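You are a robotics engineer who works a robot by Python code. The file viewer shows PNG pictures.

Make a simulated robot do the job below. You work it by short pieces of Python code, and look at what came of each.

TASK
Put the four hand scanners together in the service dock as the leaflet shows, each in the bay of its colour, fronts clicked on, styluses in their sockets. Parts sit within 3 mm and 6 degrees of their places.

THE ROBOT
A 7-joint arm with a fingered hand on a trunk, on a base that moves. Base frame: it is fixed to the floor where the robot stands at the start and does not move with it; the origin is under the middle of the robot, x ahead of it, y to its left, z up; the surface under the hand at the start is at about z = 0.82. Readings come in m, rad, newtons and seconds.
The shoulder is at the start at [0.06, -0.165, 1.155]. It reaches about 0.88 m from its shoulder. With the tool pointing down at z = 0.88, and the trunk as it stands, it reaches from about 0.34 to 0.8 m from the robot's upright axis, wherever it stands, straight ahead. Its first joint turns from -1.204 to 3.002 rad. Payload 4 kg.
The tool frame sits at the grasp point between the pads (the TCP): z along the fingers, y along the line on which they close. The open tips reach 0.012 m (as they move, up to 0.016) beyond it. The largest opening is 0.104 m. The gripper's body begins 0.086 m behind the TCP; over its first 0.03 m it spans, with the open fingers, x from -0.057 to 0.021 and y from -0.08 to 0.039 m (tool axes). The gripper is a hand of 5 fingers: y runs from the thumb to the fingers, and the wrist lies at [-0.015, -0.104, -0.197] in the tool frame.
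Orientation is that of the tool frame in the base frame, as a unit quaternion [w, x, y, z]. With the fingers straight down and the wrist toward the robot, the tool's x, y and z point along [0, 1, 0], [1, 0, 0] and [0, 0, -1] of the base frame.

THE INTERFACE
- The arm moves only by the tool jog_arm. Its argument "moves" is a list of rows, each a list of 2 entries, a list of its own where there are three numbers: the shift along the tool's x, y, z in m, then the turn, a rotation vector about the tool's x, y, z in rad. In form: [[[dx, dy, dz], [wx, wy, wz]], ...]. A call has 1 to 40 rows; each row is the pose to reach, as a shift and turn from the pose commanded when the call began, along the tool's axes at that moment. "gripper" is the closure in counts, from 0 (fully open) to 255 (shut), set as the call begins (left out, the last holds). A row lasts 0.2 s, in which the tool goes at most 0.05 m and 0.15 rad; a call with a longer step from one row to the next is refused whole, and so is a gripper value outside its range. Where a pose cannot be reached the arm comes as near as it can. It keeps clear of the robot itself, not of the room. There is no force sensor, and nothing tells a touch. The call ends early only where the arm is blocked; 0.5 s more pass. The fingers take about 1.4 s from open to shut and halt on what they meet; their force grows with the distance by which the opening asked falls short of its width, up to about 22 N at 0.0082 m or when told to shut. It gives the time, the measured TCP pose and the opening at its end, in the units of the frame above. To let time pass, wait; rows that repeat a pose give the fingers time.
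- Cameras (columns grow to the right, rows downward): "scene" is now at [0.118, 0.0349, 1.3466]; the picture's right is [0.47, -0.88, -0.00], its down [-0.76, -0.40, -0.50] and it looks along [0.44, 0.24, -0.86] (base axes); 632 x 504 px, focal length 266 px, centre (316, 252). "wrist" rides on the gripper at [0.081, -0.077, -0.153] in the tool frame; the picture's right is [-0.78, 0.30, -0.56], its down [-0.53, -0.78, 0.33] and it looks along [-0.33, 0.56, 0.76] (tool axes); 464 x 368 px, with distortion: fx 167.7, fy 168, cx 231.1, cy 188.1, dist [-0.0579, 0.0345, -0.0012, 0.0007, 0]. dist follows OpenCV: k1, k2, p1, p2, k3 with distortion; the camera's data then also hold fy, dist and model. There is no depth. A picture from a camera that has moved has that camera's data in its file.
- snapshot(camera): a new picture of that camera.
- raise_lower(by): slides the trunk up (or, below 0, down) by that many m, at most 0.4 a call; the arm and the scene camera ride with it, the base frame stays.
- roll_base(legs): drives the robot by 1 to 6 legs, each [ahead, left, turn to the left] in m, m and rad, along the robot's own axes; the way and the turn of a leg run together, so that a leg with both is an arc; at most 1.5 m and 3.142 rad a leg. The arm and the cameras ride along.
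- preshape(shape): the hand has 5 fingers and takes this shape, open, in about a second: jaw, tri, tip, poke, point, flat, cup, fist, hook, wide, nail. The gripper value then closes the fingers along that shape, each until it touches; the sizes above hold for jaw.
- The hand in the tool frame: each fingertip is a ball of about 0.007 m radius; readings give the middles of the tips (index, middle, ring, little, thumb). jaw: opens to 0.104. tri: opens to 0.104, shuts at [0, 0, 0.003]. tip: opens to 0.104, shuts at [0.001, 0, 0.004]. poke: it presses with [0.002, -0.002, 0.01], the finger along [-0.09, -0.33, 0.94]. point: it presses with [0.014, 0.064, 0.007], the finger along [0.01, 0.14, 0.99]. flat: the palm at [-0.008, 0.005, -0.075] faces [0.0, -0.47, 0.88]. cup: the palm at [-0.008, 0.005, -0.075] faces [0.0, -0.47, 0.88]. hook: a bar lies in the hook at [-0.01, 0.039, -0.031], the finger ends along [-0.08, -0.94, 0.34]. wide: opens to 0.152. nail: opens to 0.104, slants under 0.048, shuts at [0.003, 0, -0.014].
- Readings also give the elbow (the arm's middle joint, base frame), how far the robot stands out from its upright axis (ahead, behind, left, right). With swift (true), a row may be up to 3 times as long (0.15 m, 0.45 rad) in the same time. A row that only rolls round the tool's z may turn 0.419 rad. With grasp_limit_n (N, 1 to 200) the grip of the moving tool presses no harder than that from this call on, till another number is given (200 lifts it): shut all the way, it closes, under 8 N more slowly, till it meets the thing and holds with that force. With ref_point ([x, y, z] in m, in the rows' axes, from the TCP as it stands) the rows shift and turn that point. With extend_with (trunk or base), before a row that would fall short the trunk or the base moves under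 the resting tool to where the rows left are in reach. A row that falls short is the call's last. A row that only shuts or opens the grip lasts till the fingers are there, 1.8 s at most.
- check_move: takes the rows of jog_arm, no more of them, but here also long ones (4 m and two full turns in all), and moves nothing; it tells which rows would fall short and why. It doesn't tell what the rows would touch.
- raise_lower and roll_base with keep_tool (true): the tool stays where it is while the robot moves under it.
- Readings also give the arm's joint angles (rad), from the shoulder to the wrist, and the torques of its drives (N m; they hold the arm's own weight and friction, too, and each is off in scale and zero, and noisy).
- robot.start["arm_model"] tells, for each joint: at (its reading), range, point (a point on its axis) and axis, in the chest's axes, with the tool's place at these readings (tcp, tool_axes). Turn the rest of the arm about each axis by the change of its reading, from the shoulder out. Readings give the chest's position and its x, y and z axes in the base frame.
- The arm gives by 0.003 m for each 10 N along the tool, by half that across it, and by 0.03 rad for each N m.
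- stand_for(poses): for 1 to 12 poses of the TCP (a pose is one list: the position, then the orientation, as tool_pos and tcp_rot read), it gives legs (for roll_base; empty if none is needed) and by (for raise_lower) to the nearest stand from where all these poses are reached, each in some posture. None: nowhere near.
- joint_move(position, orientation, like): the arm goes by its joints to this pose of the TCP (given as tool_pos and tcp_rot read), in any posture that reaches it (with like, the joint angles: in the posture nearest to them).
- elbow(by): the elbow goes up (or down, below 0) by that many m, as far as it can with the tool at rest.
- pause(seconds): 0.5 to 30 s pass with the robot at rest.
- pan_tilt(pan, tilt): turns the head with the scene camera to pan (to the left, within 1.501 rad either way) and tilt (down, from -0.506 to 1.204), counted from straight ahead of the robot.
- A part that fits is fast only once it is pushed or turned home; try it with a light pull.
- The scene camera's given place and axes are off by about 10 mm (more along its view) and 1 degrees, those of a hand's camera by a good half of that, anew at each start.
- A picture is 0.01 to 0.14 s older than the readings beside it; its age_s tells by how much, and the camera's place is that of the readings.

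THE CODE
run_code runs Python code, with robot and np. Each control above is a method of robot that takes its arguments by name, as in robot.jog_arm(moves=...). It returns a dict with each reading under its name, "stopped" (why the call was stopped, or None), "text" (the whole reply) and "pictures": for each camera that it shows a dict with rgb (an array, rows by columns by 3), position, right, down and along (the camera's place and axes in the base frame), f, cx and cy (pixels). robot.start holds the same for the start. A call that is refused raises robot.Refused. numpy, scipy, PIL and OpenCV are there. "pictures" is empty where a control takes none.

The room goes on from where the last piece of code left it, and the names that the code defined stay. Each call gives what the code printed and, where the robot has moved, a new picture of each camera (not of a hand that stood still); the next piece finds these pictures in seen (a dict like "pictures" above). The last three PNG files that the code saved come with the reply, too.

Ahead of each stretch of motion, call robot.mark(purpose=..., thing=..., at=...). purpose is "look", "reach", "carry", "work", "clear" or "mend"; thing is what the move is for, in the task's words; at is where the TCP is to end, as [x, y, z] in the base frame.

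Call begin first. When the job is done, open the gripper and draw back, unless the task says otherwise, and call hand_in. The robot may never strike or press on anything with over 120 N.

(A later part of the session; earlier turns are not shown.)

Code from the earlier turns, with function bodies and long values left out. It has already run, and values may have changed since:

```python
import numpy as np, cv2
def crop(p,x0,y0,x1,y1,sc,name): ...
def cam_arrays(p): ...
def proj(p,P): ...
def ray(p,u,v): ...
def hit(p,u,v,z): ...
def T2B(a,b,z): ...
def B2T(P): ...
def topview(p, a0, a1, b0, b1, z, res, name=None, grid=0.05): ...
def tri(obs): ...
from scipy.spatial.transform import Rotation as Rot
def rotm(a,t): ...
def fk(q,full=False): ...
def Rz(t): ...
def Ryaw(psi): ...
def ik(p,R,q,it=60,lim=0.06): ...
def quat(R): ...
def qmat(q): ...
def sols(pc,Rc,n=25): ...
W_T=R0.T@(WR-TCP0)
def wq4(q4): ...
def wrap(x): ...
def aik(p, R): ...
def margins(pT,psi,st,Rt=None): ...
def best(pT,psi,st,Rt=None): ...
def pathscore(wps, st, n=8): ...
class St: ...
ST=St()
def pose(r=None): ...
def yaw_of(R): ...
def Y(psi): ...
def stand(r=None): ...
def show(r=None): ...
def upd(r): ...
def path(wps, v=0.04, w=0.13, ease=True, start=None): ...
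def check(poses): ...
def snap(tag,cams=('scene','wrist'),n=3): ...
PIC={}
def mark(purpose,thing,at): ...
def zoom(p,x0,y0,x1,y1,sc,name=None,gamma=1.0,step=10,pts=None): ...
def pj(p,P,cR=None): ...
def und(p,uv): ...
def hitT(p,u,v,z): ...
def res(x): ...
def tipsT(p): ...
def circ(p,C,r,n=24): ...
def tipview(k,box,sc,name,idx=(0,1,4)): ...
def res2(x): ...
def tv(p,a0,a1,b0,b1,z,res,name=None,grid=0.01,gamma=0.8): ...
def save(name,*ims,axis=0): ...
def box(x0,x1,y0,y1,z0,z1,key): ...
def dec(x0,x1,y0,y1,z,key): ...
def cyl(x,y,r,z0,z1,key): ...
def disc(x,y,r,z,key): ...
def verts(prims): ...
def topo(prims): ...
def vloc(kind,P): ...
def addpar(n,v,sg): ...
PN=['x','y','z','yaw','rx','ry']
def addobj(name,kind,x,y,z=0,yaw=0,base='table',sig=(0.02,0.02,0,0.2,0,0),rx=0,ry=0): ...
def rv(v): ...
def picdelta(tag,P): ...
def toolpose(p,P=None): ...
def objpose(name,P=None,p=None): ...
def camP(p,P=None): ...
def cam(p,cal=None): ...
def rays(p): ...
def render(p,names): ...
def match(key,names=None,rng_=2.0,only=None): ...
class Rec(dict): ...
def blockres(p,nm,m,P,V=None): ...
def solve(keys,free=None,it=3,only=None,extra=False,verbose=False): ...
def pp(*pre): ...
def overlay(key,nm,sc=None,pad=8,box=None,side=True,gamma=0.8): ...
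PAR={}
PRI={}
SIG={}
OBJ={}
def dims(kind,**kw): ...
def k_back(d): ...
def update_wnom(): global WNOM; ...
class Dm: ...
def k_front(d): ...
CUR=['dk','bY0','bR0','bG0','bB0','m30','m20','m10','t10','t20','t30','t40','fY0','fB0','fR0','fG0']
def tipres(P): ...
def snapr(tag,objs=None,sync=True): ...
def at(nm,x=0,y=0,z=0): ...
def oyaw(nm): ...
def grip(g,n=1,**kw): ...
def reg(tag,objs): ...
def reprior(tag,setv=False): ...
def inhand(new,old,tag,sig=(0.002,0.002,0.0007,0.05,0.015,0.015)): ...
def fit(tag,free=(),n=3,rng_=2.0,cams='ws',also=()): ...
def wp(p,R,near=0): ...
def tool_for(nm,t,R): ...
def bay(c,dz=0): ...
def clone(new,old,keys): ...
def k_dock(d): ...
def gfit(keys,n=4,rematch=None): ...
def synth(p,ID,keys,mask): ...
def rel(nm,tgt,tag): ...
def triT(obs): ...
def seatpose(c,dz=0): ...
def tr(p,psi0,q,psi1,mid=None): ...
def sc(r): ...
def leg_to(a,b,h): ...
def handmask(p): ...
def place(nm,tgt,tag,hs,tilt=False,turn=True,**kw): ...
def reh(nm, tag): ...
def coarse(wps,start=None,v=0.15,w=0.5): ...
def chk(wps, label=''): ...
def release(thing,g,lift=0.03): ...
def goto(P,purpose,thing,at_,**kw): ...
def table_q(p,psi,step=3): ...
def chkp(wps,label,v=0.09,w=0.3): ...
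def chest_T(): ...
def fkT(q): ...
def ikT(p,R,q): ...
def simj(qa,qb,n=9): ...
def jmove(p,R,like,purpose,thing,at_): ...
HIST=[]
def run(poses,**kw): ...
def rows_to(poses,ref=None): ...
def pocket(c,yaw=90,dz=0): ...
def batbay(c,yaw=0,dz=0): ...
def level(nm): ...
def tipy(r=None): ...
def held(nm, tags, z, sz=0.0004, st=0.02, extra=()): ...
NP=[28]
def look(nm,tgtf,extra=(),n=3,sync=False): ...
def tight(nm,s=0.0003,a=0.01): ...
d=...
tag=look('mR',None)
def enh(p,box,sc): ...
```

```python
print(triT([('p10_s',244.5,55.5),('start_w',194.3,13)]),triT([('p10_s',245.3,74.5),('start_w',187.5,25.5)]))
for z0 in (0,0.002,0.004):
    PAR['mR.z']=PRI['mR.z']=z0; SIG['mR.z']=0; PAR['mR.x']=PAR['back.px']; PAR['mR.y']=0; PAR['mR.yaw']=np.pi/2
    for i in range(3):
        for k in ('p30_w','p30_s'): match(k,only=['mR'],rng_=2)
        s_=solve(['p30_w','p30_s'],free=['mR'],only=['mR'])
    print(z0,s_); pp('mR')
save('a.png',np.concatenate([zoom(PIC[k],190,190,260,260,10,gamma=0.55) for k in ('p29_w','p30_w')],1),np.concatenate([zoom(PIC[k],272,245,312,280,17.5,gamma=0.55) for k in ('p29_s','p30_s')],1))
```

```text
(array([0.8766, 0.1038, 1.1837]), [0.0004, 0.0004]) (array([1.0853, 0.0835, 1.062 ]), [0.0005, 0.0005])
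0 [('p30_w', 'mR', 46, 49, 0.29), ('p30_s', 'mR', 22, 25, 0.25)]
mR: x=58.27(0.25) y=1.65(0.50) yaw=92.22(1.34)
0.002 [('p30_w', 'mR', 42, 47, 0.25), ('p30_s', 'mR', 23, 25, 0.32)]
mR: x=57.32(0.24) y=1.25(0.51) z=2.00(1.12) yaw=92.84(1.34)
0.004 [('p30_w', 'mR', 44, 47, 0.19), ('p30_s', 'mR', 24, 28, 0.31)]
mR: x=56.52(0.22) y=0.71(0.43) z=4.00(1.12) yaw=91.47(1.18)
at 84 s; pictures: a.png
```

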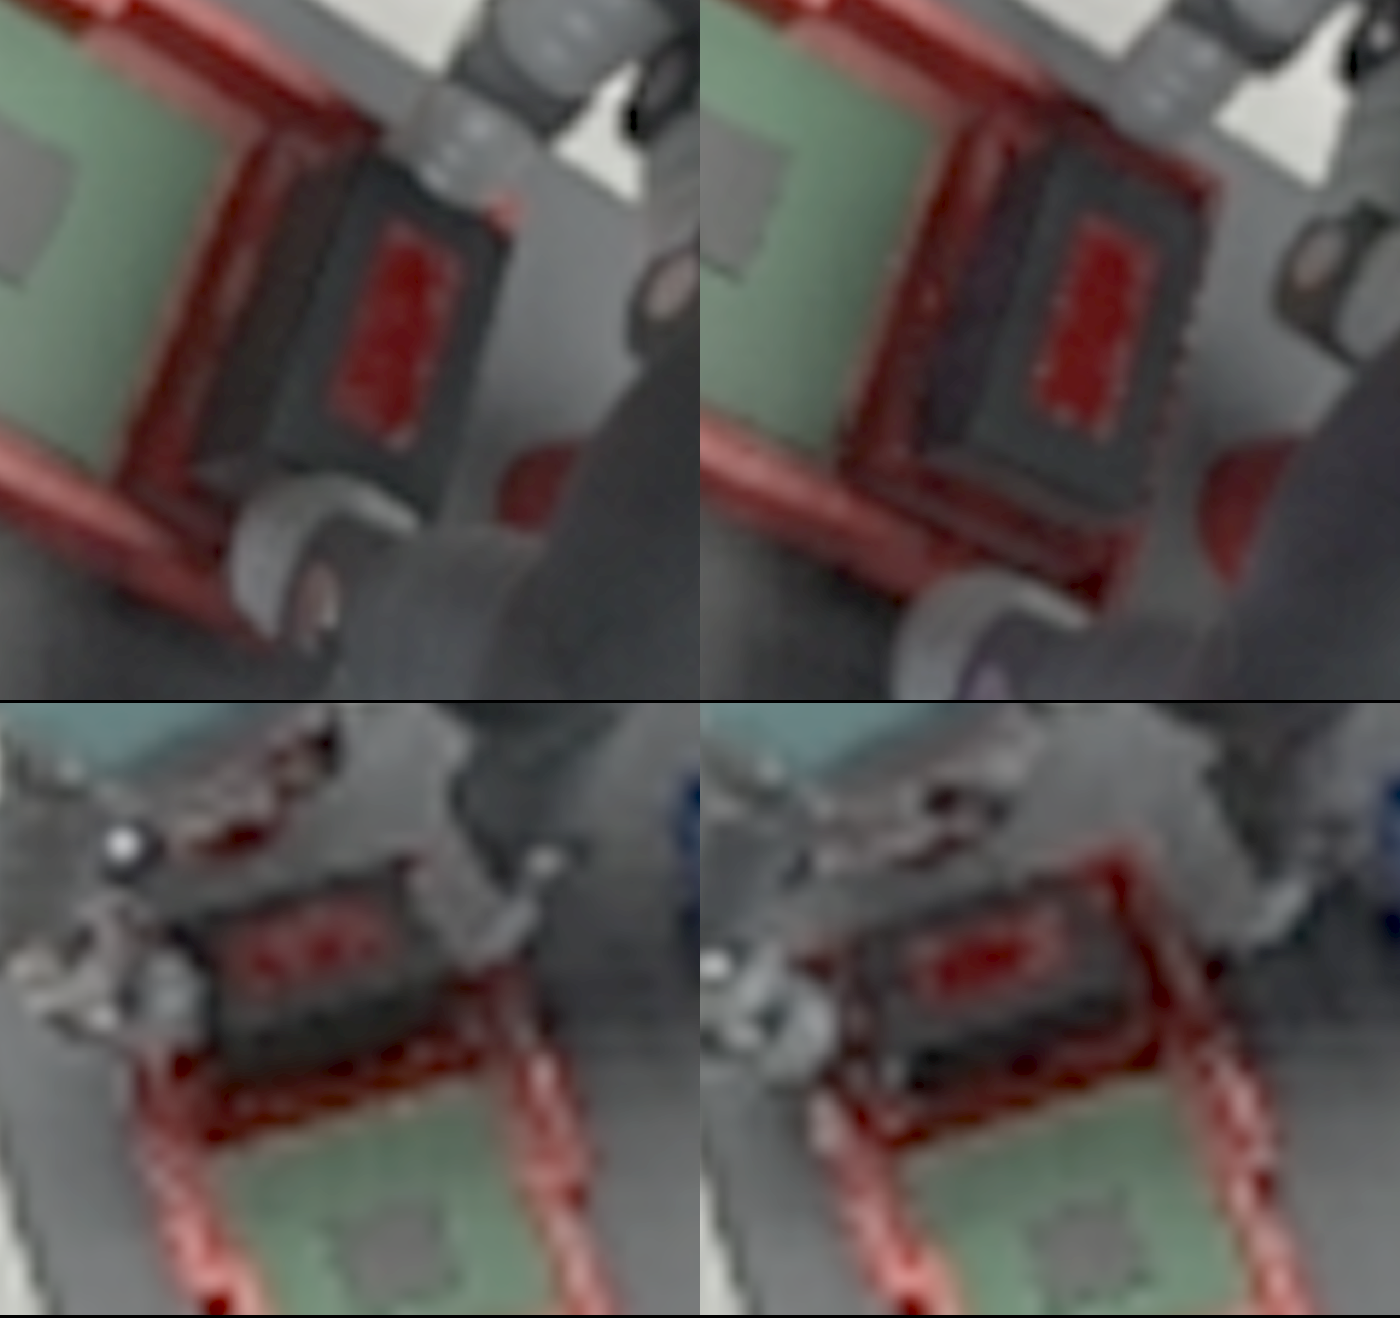

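```python
def moved(nm,tag):
    # older pictures keep a frozen copy of nm (and of what sits in it)
    ks=[k for k in PIC if nm in PIC[k].get('objs',[]) and not k.startswith(tag+'_')]
    if not ks: return
    old=nm+'_'+ks[-1][:-2]; clone(old,nm,ks)
    for k in ks:
        if nm in PIC[k].get('M',{}): PIC[k]['M'][old]=PIC[k]['M'].pop(nm)
    for ch in [o for o in list(OBJ) if OBJ[o]['base']==nm]:
        kk=[k for k in ks if ch in PIC[k]['objs']]
        if kk:
            oc=ch+'_'+old; clone(oc,ch,kk); OBJ[oc]['base']=old
            for k in kk:
                if ch in PIC[k].get('M',{}): PIC[k]['M'][oc]=PIC[k]['M'].pop(ch)
    for n in PN: PRI[nm+'.'+n]=PAR[nm+'.'+n]
moved('bR','p30'); PAR['bR.y']+=0.0008; PAR['bR.yaw']+=0.02
PAR['mR.z']=PRI['mR.z']=0; SIG['mR.z']=0.003; PAR['mR.x']=PAR['back.px']; PAR['mR.y']=0; PAR['mR.yaw']=np.pi/2
fit('p30',['bR','mR'],n=6)
save('a.png',overlay('p30_w',None,box=(70,130,270,280),sc=7,side=False,gamma=0.6))
```

```text
[('w', 'dk', 557, 568, 0.16), ('w', 'bR', 623, 689, 0.21), ('w', 'mR', 31, 31, 0.28), ('s', 'dk', 556, 613, 0.12), ('s', 'bR', 275, 293, 0.1), ('s', 'mR', 22, 26, 0.23)]
p30_w: d0=-0.42(0.08) d1=0.65(0.04) d2=0.64(0.04) d3=-0.07(0.01) d4=0.02(0.02) d5=-0.02(0.01)
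p30_s: d0=0.09(0.20) d1=-0.63(0.25) d2=-0.64(0.17) d3=0.03(0.02) d4=-0.02(0.02) d5=0.02(0.01)
bR: x=0.51(0.04) y=135.19(0.04) yaw=1.61(0.05)
mR: x=57.10(0.69) y=0.13(0.61) z=1.40(1.20) yaw=89.50(1.68)
at 84 s; pictures: a.png
```

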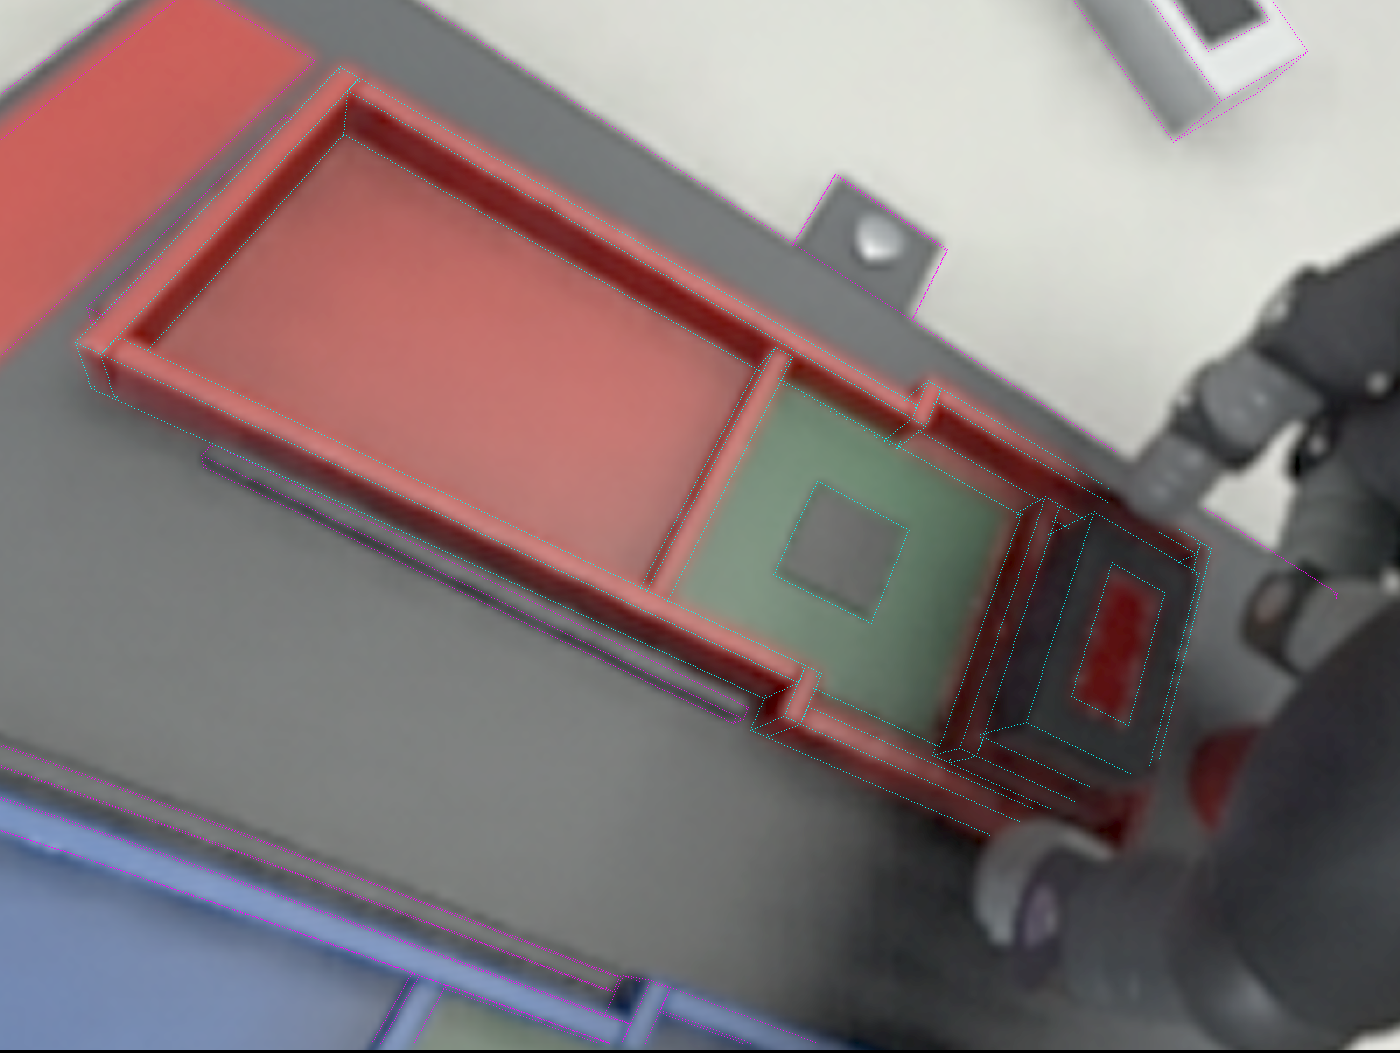

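```python
def hand_spheres(gap=0.05):
    S=[]
    def caps(A,B_,r0,r1,n=5):
        for s_ in np.linspace(0,1,n): S.append((*(np.array(A)+(np.array(B_)-np.array(A))*s_),r0+(r1-r0)*s_))
    g=gap/2+0.007
    for x in (0.008,-0.009): caps((x,g,0.004),(x,g+0.016,-0.03),0.007,0.011); caps((x,g+0.016,-0.03),(x,0.03,-0.07),0.011,0.014)
    for x in (-0.026,-0.044): caps((x,0.03,-0.07),(x,0.025,-0.04),0.014,0.012,3)
    caps((0,-g,0.003),(0,-g-0.012,-0.04),0.008,0.015); caps((0,-g-0.012,-0.04),(0,-0.04,-0.09),0.015,0.022)
    caps((-0.017,0.003,-0.09),(-0.017,-0.045,-0.12),0.038,0.042); caps((-0.015,-0.045,-0.12),W_T,0.042,0.058)
    caps((0.085,-0.08,-0.16),(0.0,-0.08,-0.17),0.024,0.016)
    return np.array(S)
def boxdist(X,c,R,h):
    d=np.abs((X-c)@R)-h; return np.linalg.norm(np.maximum(d,0),axis=-1)+np.minimum(d.max(-1),0)
_u=np.array([0.147,0,0.263]); _L=np.linalg.norm(_u); _u/=_L
ENV={'leaflet':(np.array([0.801,-0.145,0.954]),np.stack([_u,[0,1,0],np.cross(_u,[0,1,0])],1),np.array([_L/2,0.212,0.003])),
 'support':(np.array([0.86,-0.145,0.9]),np.eye(3),np.array([0.05,0.13,0.08])),
 'backwall':(np.array([1.04,0,1.0]),np.eye(3),np.array([0.1,1,1])),'leftwall':(np.array([0.5,0.69,1.0]),np.eye(3),np.array([1,0.1,1])),
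 'postR':(np.array([0.92,-0.52,1.2]),np.eye(3),np.array([0.02,0.02,0.4])),'postL':(np.array([0.925,0.505,1.2]),np.eye(3),np.array([0.02,0.02,0.4])),
 'styli':(np.array([0.627,-0.355,0.88]),np.eye(3),np.array([0.01,0.085,0.06]))}
def clearance(P,gap=0.05,lim=0.05):
    S=hand_spheres(gap); out={}
    for i,(p,R) in enumerate(P):
        X=p+S[:,:3]@R.T
        for n,(c,Rb,h) in ENV.items():
            d=boxdist(X,c,Rb,h)-S[:,3]; j=d.argmin()
            if d[j]<out.get(n,(lim,))[0]: out[n]=(round(float(d[j]),3),i,S[j,:3].round(2).tolist())
    print('clearance',out); return out
G=at('m10',0,0,0.0185); psi=oyaw('m10'); print(G,psi)
p0=ST.cmd[0]
W=[(p0[0],p0[1],0.885,88),(0.66,0.16,0.895,30),(0.80,0.16,0.885,-25),(G[0]-0.003,G[1]+0.003,0.868,psi),(G[0],G[1],0.857,psi)]
P=path(W+[(*G,psi)],v=0.045,w=0.145); print(len(P)); clearance(P); check(P)
```

```text
[0.8686 0.1145 0.8414] -32.264999345411475
19
clearance {'leaflet': (0.012, 17, [-0.02, -0.03, -0.11]), 'backwall': (0.016, 18, [0.01, 0.05, -0.03])}
every row is in reach
fingertips at the last pose, as now bent (base frame): [[0.772, 0.467, 0.837], [0.733, 0.463, 0.889], [0.728, 0.448, 0.897], [0.726, 0.436, 0.903], [0.704, 0.476, 0.838]]
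at 84 s; pictures: scene, wrist
```

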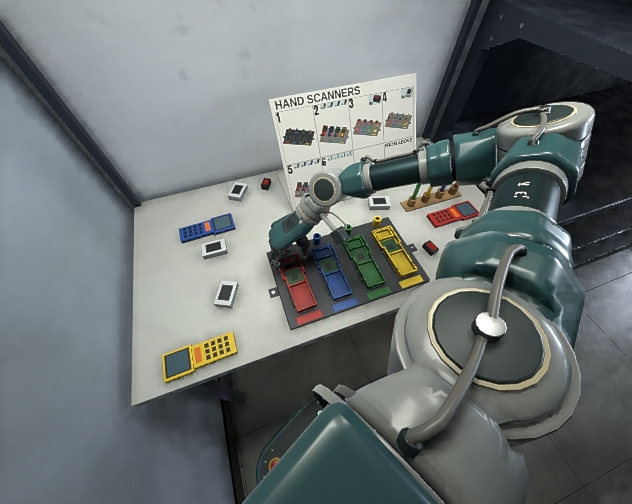

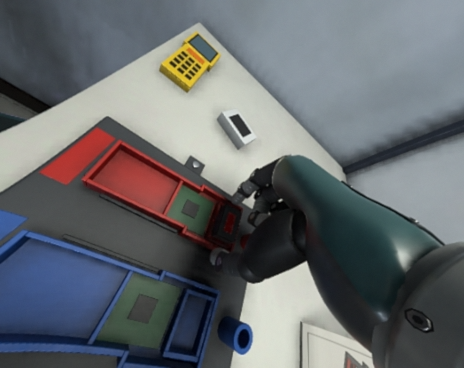

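```python
def Rw(psi,rx=0,ry=0): return Y(psi)@Rot.from_rotvec(np.radians([rx,ry,0])).as_matrix()
def pinch(nm,h,psi,ry=0,rx=0,off=(0,0,0)):
    R=Rw(psi,rx,ry); return at(nm,off[0],off[1],h)-R@np.array([0,0,0.0032])
G=pinch('m10',0.0148,psi,-10); print(G)
W=[(p0[0],p0[1],0.885,88),(0.66,0.16,0.895,30,0,-3),(0.80,0.15,0.885,-25,0,-10),(G[0]-0.003,G[1]+0.002,0.872,psi,0,-10),(G[0],G[1],0.859,psi,0,-10)]
P=path(W+[(*G,psi,0,-10)],v=0.045,w=0.145); clearance(P); check(P)
P=path(W,v=0.045,w=0.145)
goto(P,'reach','scan module',G)
tag=look(None,None,extra=['m10','mR','bR'],sync=True)
save('a.png',overlay(tag+'_w',None,box=(0,0,464,368),sc=3,side=False)); save('b.png',overlay(tag+'_s','bR',side=True,gamma=0.6))
```

```text
[0.8689 0.115  0.8408]
clearance {'leaflet': (0.026, 15, [-0.04, 0.03, -0.07]), 'backwall': (0.013, 18, [0.01, 0.05, -0.03])}
every row is in reach
fingertips at the last pose, as now bent (base frame): [[0.772, 0.467, 0.836], [0.734, 0.472, 0.889], [0.729, 0.458, 0.9], [0.727, 0.448, 0.908], [0.704, 0.476, 0.837]]
t 88.0 tcp [0.8678 0.1158 0.8612] yaw -32.05 zaxis [-0.0977 -0.1473] gap 0.0529 stopped None
   q [ 1.33  0.64 -1.64  0.84  0.87 -1.25  1.34] elbow [0.525 0.026 1.152] stand [ 0.079  0.209 24.249  1.22 ]
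p31 tool [0.8684 0.1165 0.8609] yaw -32.21 z [-0.096  -0.1456]  minus cmd [-0.5  1.5  1.9] rot [0.08 0.2  0.06]
[('w', 'dk', 129, 169, 0.21), ('w', 'm10', 90, 94, 0.23), ('s', 'dk', 474, 490, 0.11), ('s', 'bR', 381, 386, 0.07), ('s', 'mR', 37, 37, 0.14), ('s', 'm10', 11, 11, 0.07)]
p31_w: d0=-1.73(0.10) d1=-0.78(0.09) d2=0.43(0.17) d3=0.08(0.03) d4=-0.02(0.03) d5=0.01(0.03)
p31_s: d0=0.14(0.20) d1=-0.47(0.18) d2=-0.45(0.21) d3=0.03(0.01) d4=-0.01(0.02) d5=0.01(0.01)
m10: x=868.58(0.16) y=114.27(0.20) yaw=-33.55(0.69)
mR: x=57.08(0.86) y=-0.26(0.34) z=1.72(1.48) yaw=90.59(1.32)
bR: x=0.55(0.11) y=135.00(0.09) yaw=1.32(0.10)
at 88 s; pictures: scene, wrist, a.png, b.png
```

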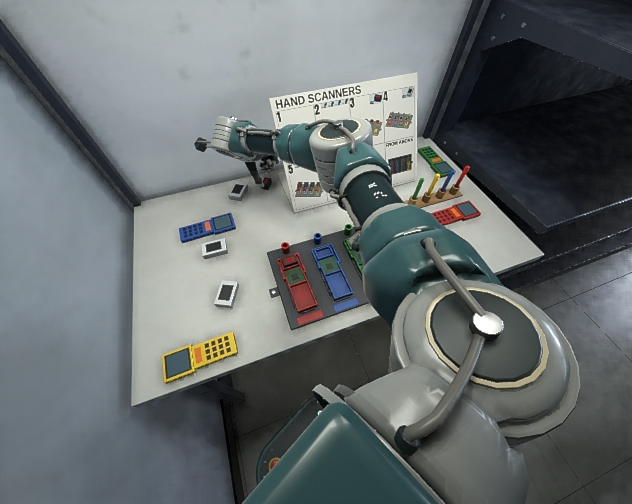

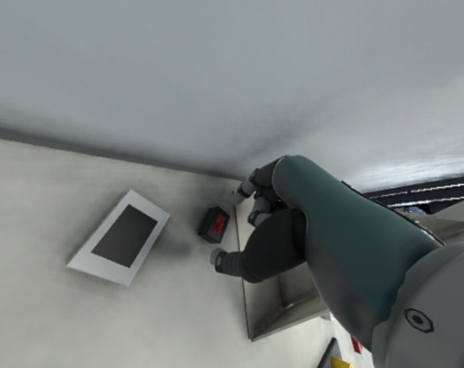

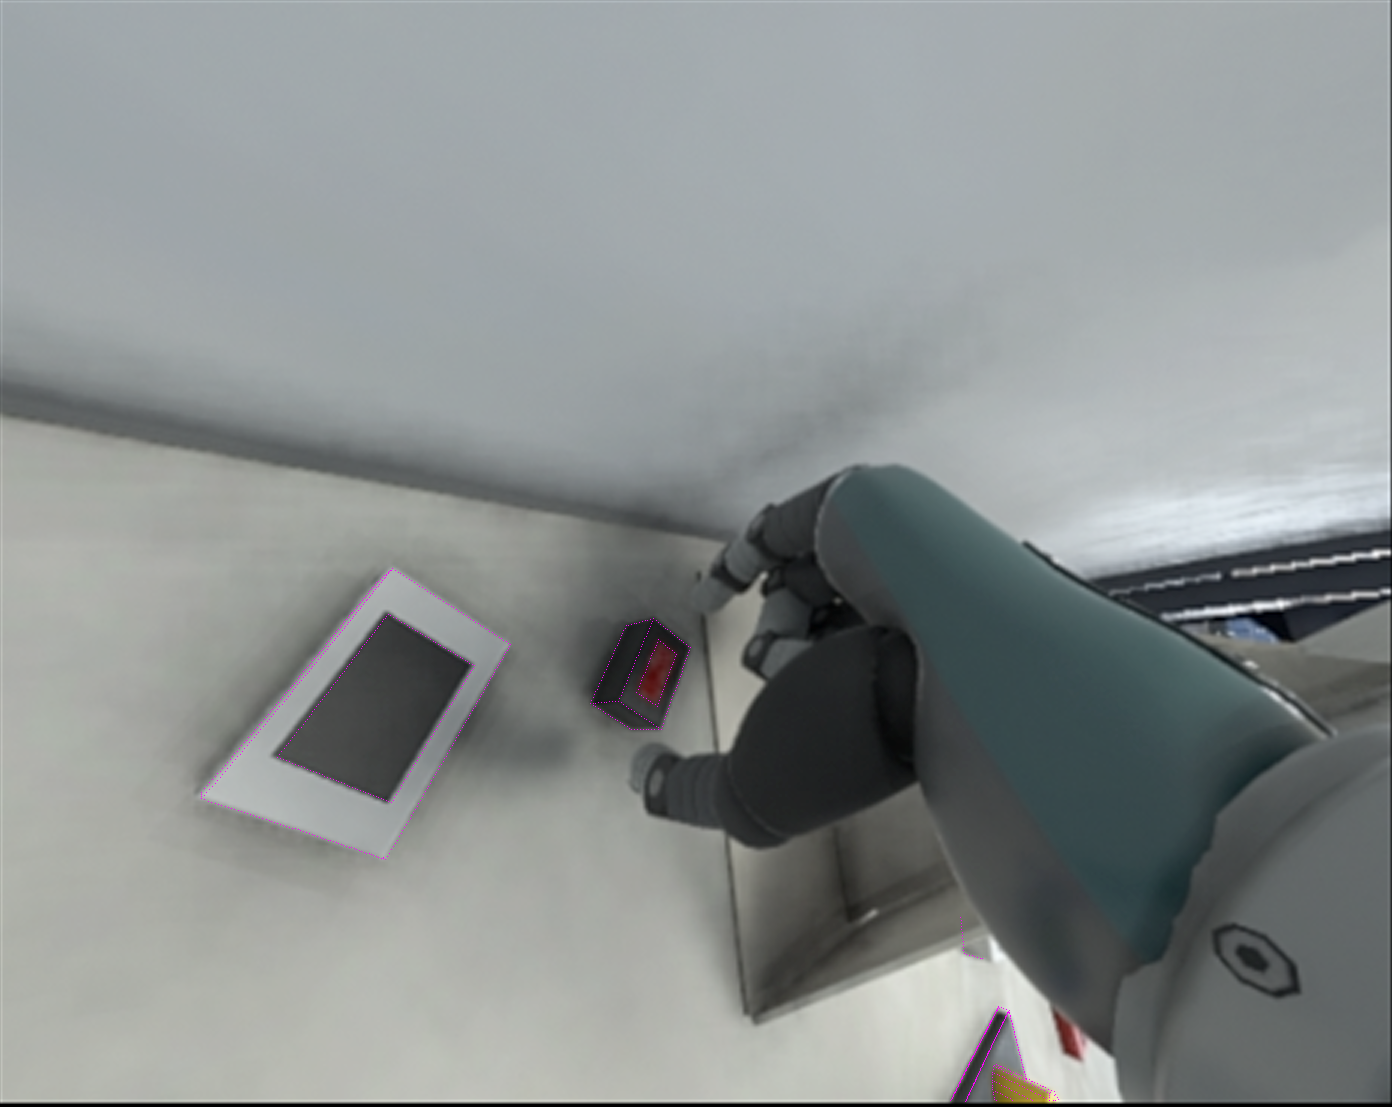

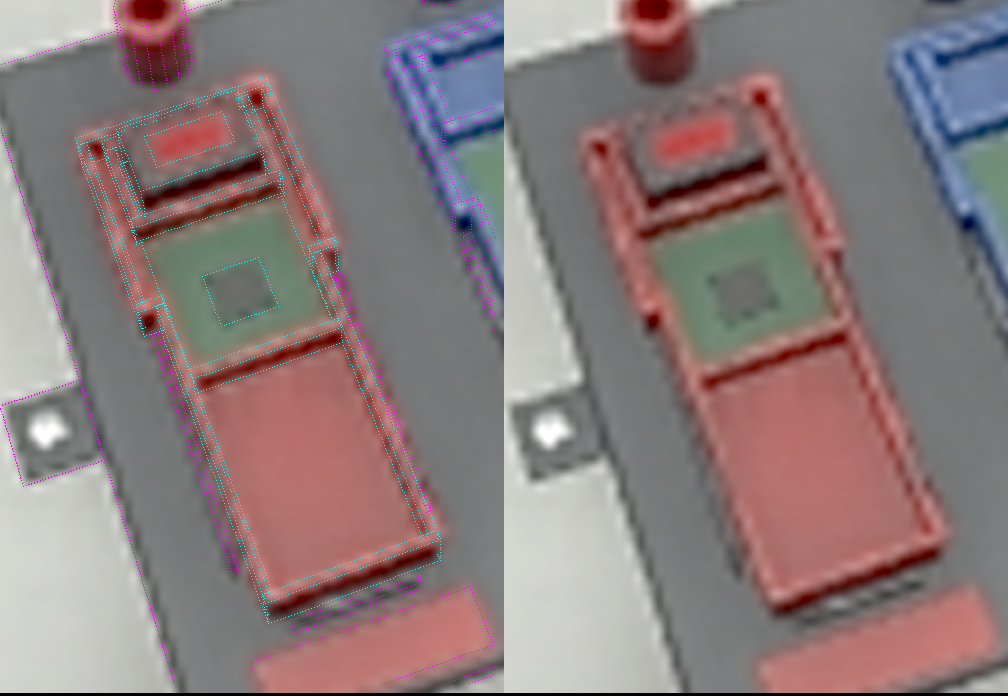

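```python
def lastsync(tag): ST.cmd=toolpose(PIC[tag+'_w'])
def grasp_module(old,new,tag,psi,ry=0,h=0.0150,force=8,thing='scan module'):
    lastsync(tag); G=pinch(old,h,psi,ry)
    goto(path([(*G,psi,0,ry)],v=0.012),'reach',thing,G)
    grip(255,grasp_limit_n=force)
    tag=look(old,None)
    inhand(new,old,tag,sig=(0.002,0.002,0.001,0.06,0.04,0.04)); pp(new); print('tipy',tipy())
    lastsync(tag); return tag
tagG=grasp_module('m10','m11',tag,oyaw('m10'),-10)
save('a.png',overlay(tagG+'_w',None,box=(185,180,275,280),sc=8,side=True))
```

```text
t 89.9 tcp [0.8705 0.1133 0.8389] yaw -33.56 zaxis [-0.0953 -0.1468] gap 0.0529 stopped None
   q [ 1.31  0.6  -1.67  0.75  0.89 -1.2   1.36] elbow [0.526 0.038 1.143] stand [ 0.079  0.209 24.249  1.219]
t 91.6 tcp [0.8705 0.1136 0.8388] yaw -33.56 zaxis [-0.0953 -0.1468] gap 0.0312 stopped None
   q [ 1.31  0.6  -1.67  0.75  0.89 -1.2   1.36] elbow [0.526 0.038 1.143] stand [ 0.079  0.209 24.249  1.219]
   tips [[0.001, 0.0222, 0.0036], [-0.0087, -0.0036, -0.0525], [-0.0248, -0.0071, -0.0598], [-0.0361, -0.0084, -0.0656], [-0.0001, -0.0246, 0.003]]
p32 tool [0.8699 0.1138 0.8386] yaw -33.69 z [-0.0966 -0.1463]  minus cmd [ 1.1 -1.  -2.4] rot [-0.11  0.02 -0.13]
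[('w', 'dk', 66, 74, 0.13), ('w', 'm10', 45, 47, 0.19), ('s', 'dk', 447, 451, 0.12)]
p32_w: d0=0.26(0.09) d1=-0.34(0.08) d2=0.44(0.15) d3=0.05(0.03) d4=-0.03(0.03) d5=0.00(0.03)
p32_s: d0=0.03(0.20) d1=-0.80(0.17) d2=-0.46(0.20) d3=0.04(0.01) d4=-0.01(0.02) d5=0.01(0.01)
m10: x=869.28(0.64) y=114.46(0.49) yaw=-33.36(1.83)
m11: x=3.27(0.00) y=0.72(0.00) z=-15.63(0.00) yaw=-89.67(0.00) rx=0.04(0.00) ry=-10.04(0.00)
tipy 0.0011999999999999997
at 92 s; pictures: scene, wrist, a.png
```

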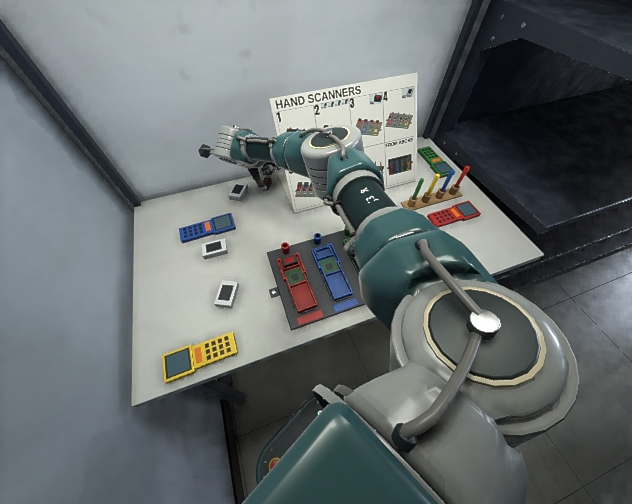

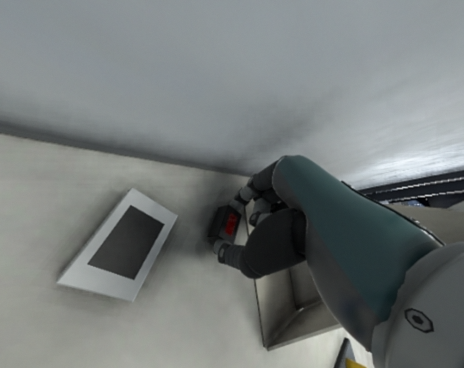

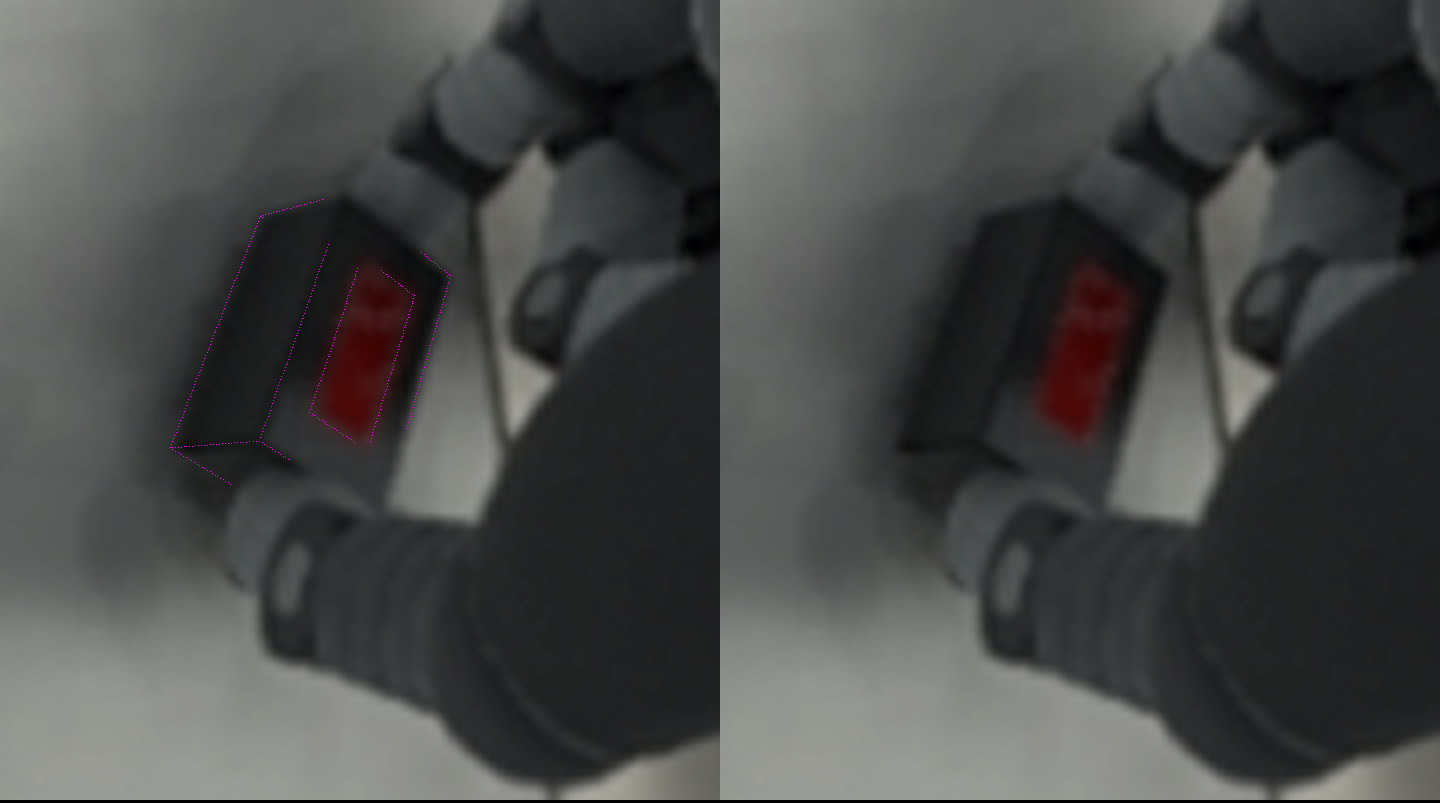

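```python
def carry_to(nm,tgt,h,via,thing,near,gap=0.035,above=0.02):
    t,R=tgt; Hv=wp(*tool_for(nm,t+[0,0,h],R),near=near); print(np.round(Hv,4))
    P=path(list(via)+[(Hv[0],Hv[1],Hv[2]+above,*Hv[3:]),Hv],v=0.045,w=0.145); clearance(P,gap); print(len(P),'rows')
    goto(P,'carry',thing,np.array(Hv[:3])-[0,0,h])
def held(nm,tags,sz=0.0005,st=0.02,extra=()):
    for t in tags:
        for c in 'ws':
            p=PIC[t+'_'+c]; p['objs']=[nm if o[:2]==nm[:2] else o for o in p['objs']]
    PRI[nm+'.y']=np.mean([tipy(PIC[t+'_w']['r']) for t in tags]); SIG[nm+'.y']=0.0005; SIG[nm+'.z']=sz; SIG[nm+'.rx']=SIG[nm+'.ry']=st
    ks=[t+'_'+c for t in tags for c in 'ws']
    for i in range(3):
        for k in ks: match(k,rng_=1.5)
        s_=solve(ks,free=ks+[nm]+list(extra),it=2)
    print([x for x in s_ if x[1]==nm]); pp(nm,*extra)
p0=ST.cmd[0]
carry_to('m11',pocket('B'),0.0145,[(p0[0]-0.002,p0[1]+0.002,0.862,-33,0,-10),(0.80,0.155,0.885,-27,0,-10),(0.65,0.13,0.9,25,0,-10)],'scan module',90)
tag=look(None,None,extra=['bB']); held('m11',[tagG,tag],extra=['bB']); rel('m11',pocket('B'),tag)
save('a.png',overlay(tag+'_w',None,box=(185,180,275,280),sc=8,side=True,gamma=0.6))
```

```text
[  0.5531   0.0417   0.8662  89.2476  -0.0376 -10.0449]
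clearance {'leaflet': (0.03, 0, [-0.02, -0.02, -0.1]), 'backwall': (0.02, 0, [0.01, 0.04, -0.03])}
19 rows
t 95.9 tcp [0.5543 0.0398 0.8655] yaw 89.09 zaxis [ 0.1774 -0.002 ] gap 0.0308 stopped None
   q [ 1.35  1.71 -1.88  1.98  2.02 -0.6  -1.33] elbow [ 0.311 -0.235  1.218] stand [ 0.077  0.206 24.253  1.219]
p33 tool [0.5545 0.0402 0.8651] yaw 89.26 z [ 0.177  -0.0004]  minus cmd [ 1.4 -1.5 -1.1] rot [ 0.07 -0.15  0.01]
[('w', 'dk', 788, 828, 0.21), ('w', 'bB', 583, 676, 0.17), ('s', 'dk', 536, 581, 0.12), ('s', 'bB', 226, 262, 0.14)]
p33_w: d0=-0.94(0.06) d1=-0.78(0.04) d2=0.02(0.03) d3=-0.11(0.01) d4=-0.04(0.02) d5=0.01(0.01)
p33_s: d0=0.10(0.20) d1=-0.62(0.24) d2=-0.49(0.18) d3=0.03(0.02) d4=-0.01(0.02) d5=0.01(0.01)
bB: x=0.10(0.04) y=43.98(0.04) yaw=0.17(0.06)
[('p32_w', 'm11', 46, 48, 0.28), ('p33_w', 'm11', 38, 40, 0.21), ('p33_s', 'm11', 6, 6, 0.14)]
m11: x=3.34(0.36) y=1.29(0.36) z=-15.58(0.45) yaw=-89.28(1.19) rx=0.03(1.00) ry=-9.89(0.86)
bB: x=0.11(0.04) y=43.95(0.04) yaw=0.16(0.05)
  m11 vs place: d(mm) [-2.65 -0.43 13.12] rot xyz(deg) [-0.34  0.03  0.24]
at 96 s; pictures: scene, wrist, a.png
```

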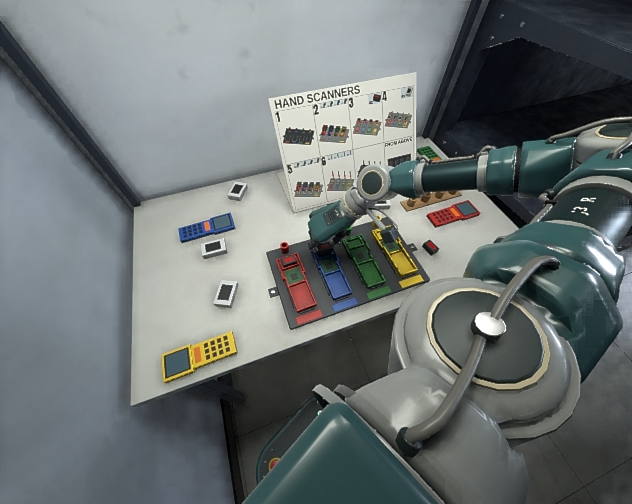

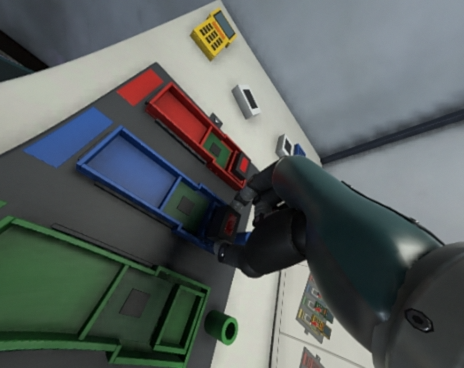

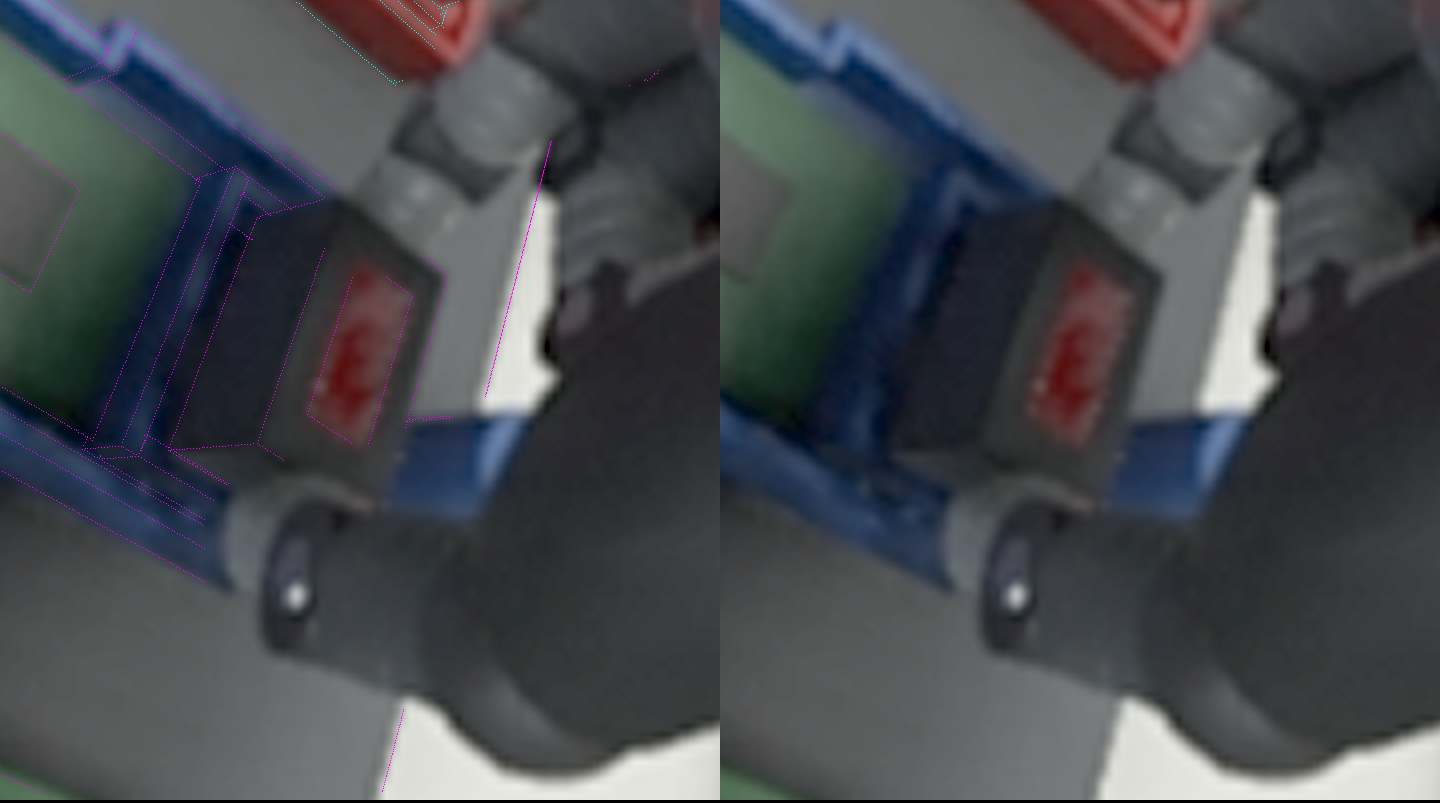

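```python
def insert(nm,tgtf,tag,h_rim,hs,tol=0.65,tries=2,turn=False):
    d,e=rel(nm,tgtf(),tag)
    for i in range(tries):
        if np.abs(d[:2]).max()<tol: break
        place(nm,tgtf(),tag,[max(h_rim,d[2]/1000-0.001),h_rim],turn=turn or abs(e[2])>0.8); tag,d,e=look(nm,tgtf)
    if np.abs(d[:2]).max()<tol+0.15:
        place(nm,tgtf(),tag,hs,turn=turn or abs(e[2])>0.8); tag,d,e=look(nm,tgtf)
    return tag,d,e
tight('m11')
tag,d,e=insert('m11',lambda:pocket('B'),tag,0.0113,[0.0085,0.0062])
save('a.png',overlay(tag+'_w',None,box=(185,180,275,280),sc=8,side=True,gamma=0.6))
```

```text
m11 vs place: d(mm) [-2.65 -0.43 13.12] rot xyz(deg) [-0.34  0.03  0.24]
t 97.3 tcp [0.5549 0.0425 0.8639] yaw 89.69 zaxis [0.174  0.0017] gap 0.0308 stopped None
   q [ 1.34  1.7  -1.88  1.98  2.02 -0.59 -1.33] elbow [ 0.313 -0.231  1.218] stand [ 0.076  0.206 24.249  1.219]
p34 tool [0.5542 0.0429 0.8637] yaw 89.57 z [ 0.1732 -0.    ]  minus cmd [1.  0.5 0.7] rot [0.08 0.25 0.3 ]
[('w', 'dk', 782, 814, 0.22), ('w', 'm11', 42, 48, 0.19), ('s', 'dk', 537, 587, 0.12), ('s', 'm11', 5, 5, 0.19)]
p34_w: d0=-0.05(0.06) d1=-0.13(0.03) d2=0.16(0.03) d3=-0.08(0.01) d4=-0.16(0.02) d5=0.10(0.01)
p34_s: d0=-0.06(0.20) d1=-0.57(0.24) d2=-0.48(0.17) d3=0.03(0.02) d4=-0.02(0.02) d5=0.01(0.01)
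m11: x=3.18(0.20) y=1.33(0.23) z=-15.49(0.26) yaw=-89.22(0.49) rx=-0.01(0.53) ry=-9.97(0.50)
  m11 vs place: d(mm) [ 0.74 -0.32 12.12] rot xyz(deg) [-0.16 -0.01  0.71]
t 97.8 tcp [0.5548 0.0424 0.8638] yaw 89.69 zaxis [0.174  0.0017] gap 0.0308 stopped None
   q [ 1.34  1.7  -1.88  1.98  2.02 -0.59 -1.33] elbow [ 0.313 -0.231  1.218] stand [ 0.076  0.206 24.249  1.219]
p35 tool [0.5541 0.0428 0.8636] yaw 89.57 z [ 0.1731 -0.0001]  minus cmd [1.  0.3 0.7] rot [ 0.07  0.17 -0.1 ]
[('w', 'dk', 783, 815, 0.21), ('w', 'm11', 44, 48, 0.16), ('s', 'dk', 536, 585, 0.13), ('s', 'm11', 6, 6, 0.11)]
p35_w: d0=-0.08(0.06) d1=-0.06(0.03) d2=-0.27(0.03) d3=-0.08(0.01) d4=-0.14(0.02) d5=0.10(0.01)
p35_s: d0=-0.02(0.20) d1=-0.61(0.24) d2=-0.48(0.17) d3=0.03(0.02) d4=-0.02(0.02) d5=0.01(0.01)
m11: x=3.17(0.20) y=1.38(0.22) z=-15.50(0.26) yaw=-89.08(0.49) rx=0.00(0.53) ry=-9.96(0.50)
  m11 vs place: d(mm) [ 0.65 -0.22 11.56] rot xyz(deg) [-0.14  0.02  0.86]
t 98.7 tcp [0.5539 0.043  0.8592] yaw 88.62 zaxis [ 0.1754 -0.0023] gap 0.0308 stopped None
   q [ 1.33  1.69 -1.89  1.98  2.01 -0.57 -1.32] elbow [ 0.313 -0.233  1.217] stand [ 0.076  0.206 24.249  1.219]
p36 tool [0.553  0.0432 0.859 ] yaw 88.62 z [ 0.1716 -0.0041]  minus cmd [-0.1  0.6  1.2] rot [ 0.02  0.22 -0.2 ]
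[('w', 'dk', 762, 822, 0.21), ('w', 'm11', 40, 43, 0.18), ('s', 'dk', 548, 585, 0.13), ('s', 'm11', 5, 5, 0.03)]
p36_w: d0=0.50(0.06) d1=0.06(0.03) d2=-0.81(0.03) d3=-0.01(0.01) d4=-0.16(0.02) d5=0.05(0.01)
p36_s: d0=0.01(0.20) d1=-0.61(0.24) d2=-0.49(0.17) d3=0.03(0.02) d4=-0.02(0.02) d5=0.00(0.01)
m11: x=3.08(0.20) y=1.33(0.26) z=-15.43(0.26) yaw=-89.10(0.52) rx=0.02(0.54) ry=-10.01(0.50)
  m11 vs place: d(mm) [0.97 0.46 6.46] rot xyz(deg) [-0.03  0.03 -0.18]
at 99 s; pictures: scene, wrist, a.png
```

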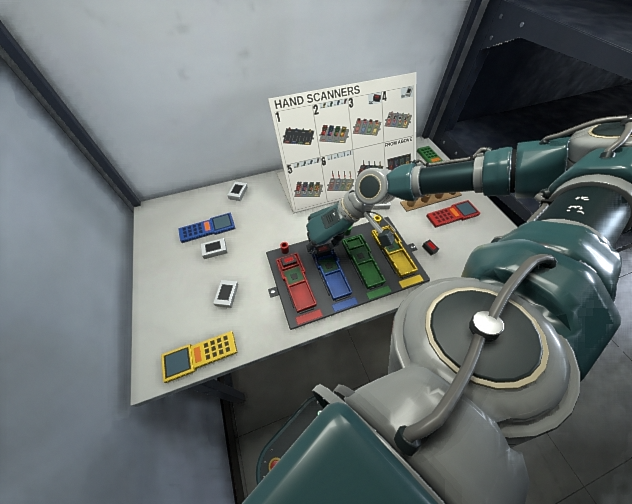

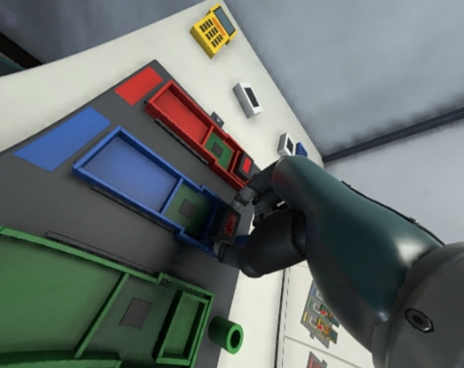

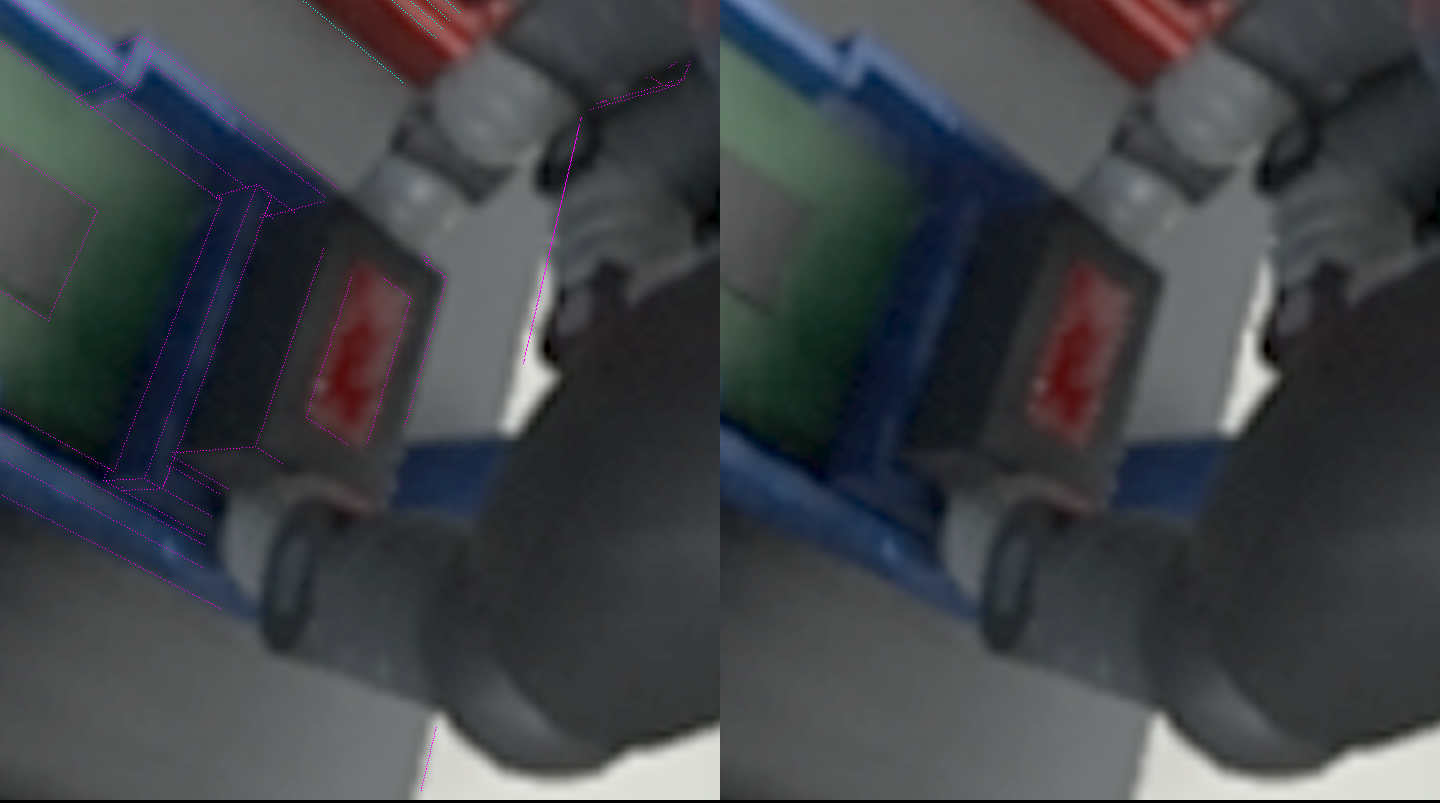

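```python
def drop_in(old,new,c,kind,g,thing):
    release(thing,g,0.03)
    if kind=='mod': addobj(new,'mod',PAR['back.px'],0,0.0005,90,'b'+c,(0.001,0.001,0.003,0.04,0,0))
    else: addobj(new,'bat',(-PAR['back.L']/2+PAR['back.w']+PAR['back.dx'])/2,0,0.0005,0,'b'+c,(0.001,0.001,0.003,0.04,0,0))
    CUR[CUR.index(old)]=new
    tag='p%d'%NP[0]; NP[0]+=1; snapr(tag,sync=False); moved('b'+c,tag); fit(tag,['b'+c,new],n=5); return tag
tag=drop_in('m11','mB','B','mod',152,'scan module')
save('a.png',overlay(tag+'_w',None,box=(185,180,275,280),sc=8,side=True,gamma=0.6))
G=pinch('m30',0.0152,oyaw('m30')); psi=oyaw('m30'); p0=ST.cmd[0]
W=[(p0[0],p0[1],0.885,88,0,-9),(0.50,-0.12,0.895,40,0,-3),(G[0]+0.001,G[1]+0.003,0.878,psi),(G[0],G[1],0.86,psi)]
P=path(W+[(*G,psi),(G[0],G[1],0.88,psi),(0.5525,-0.137,0.885,90),(0.5525,-0.137,0.858,90)],v=0.045,w=0.145); clearance(P); r=check(P)
```

```text
t 100.2 tcp [0.5545 0.0417 0.8572] yaw 88.50 zaxis [ 0.175  -0.0044] gap 0.0434 stopped None
   q [ 1.33  1.69 -1.89  1.98  2.01 -0.56 -1.32] elbow [ 0.313 -0.233  1.217] stand [ 0.076  0.206 24.245  1.219]
   tips [[0.0003, 0.0285, 0.0037], [-0.0092, -0.0033, -0.0585], [-0.0249, -0.0053, -0.065], [-0.0373, -0.0058, -0.0706], [0.0002, -0.0301, 0.0034]]
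p37 tool [0.5536 0.0418 0.858 ] yaw 88.57 z [ 0.174  -0.0022]  minus cmd [ 0.5 -0.7  0.2] rot [ 0.14  0.08 -0.24]
[('w', 'dk', 784, 850, 0.23), ('w', 'bB', 601, 711, 0.19), ('w', 'mB', 60, 60, 0.12), ('s', 'dk', 558, 609, 0.11), ('s', 'bB', 232, 256, 0.12), ('s', 'mB', 11, 11, 0.08)]
p37_w: d0=0.39(0.06) d1=0.28(0.03) d2=-0.95(0.03) d3=-0.10(0.01) d4=-0.06(0.02) d5=0.07(0.01)
p37_s: d0=0.03(0.20) d1=-0.65(0.24) d2=-0.57(0.17) d3=0.03(0.02) d4=-0.02(0.02) d5=0.01(0.01)
bB: x=0.75(0.03) y=45.49(0.04) yaw=1.58(0.06)
mB: x=56.96(0.65) y=-0.53(0.48) z=0.92(0.82) yaw=89.19(0.89)
clearance {}
every row is in reach
fingertips at the last pose, as now bent (base frame): [[0.546, 0.134, 0.854], [0.568, 0.11, 0.916], [0.583, 0.114, 0.923], [0.594, 0.119, 0.929], [0.571, 0.081, 0.855]]
at 100 s; pictures: scene, wrist, a.png
```

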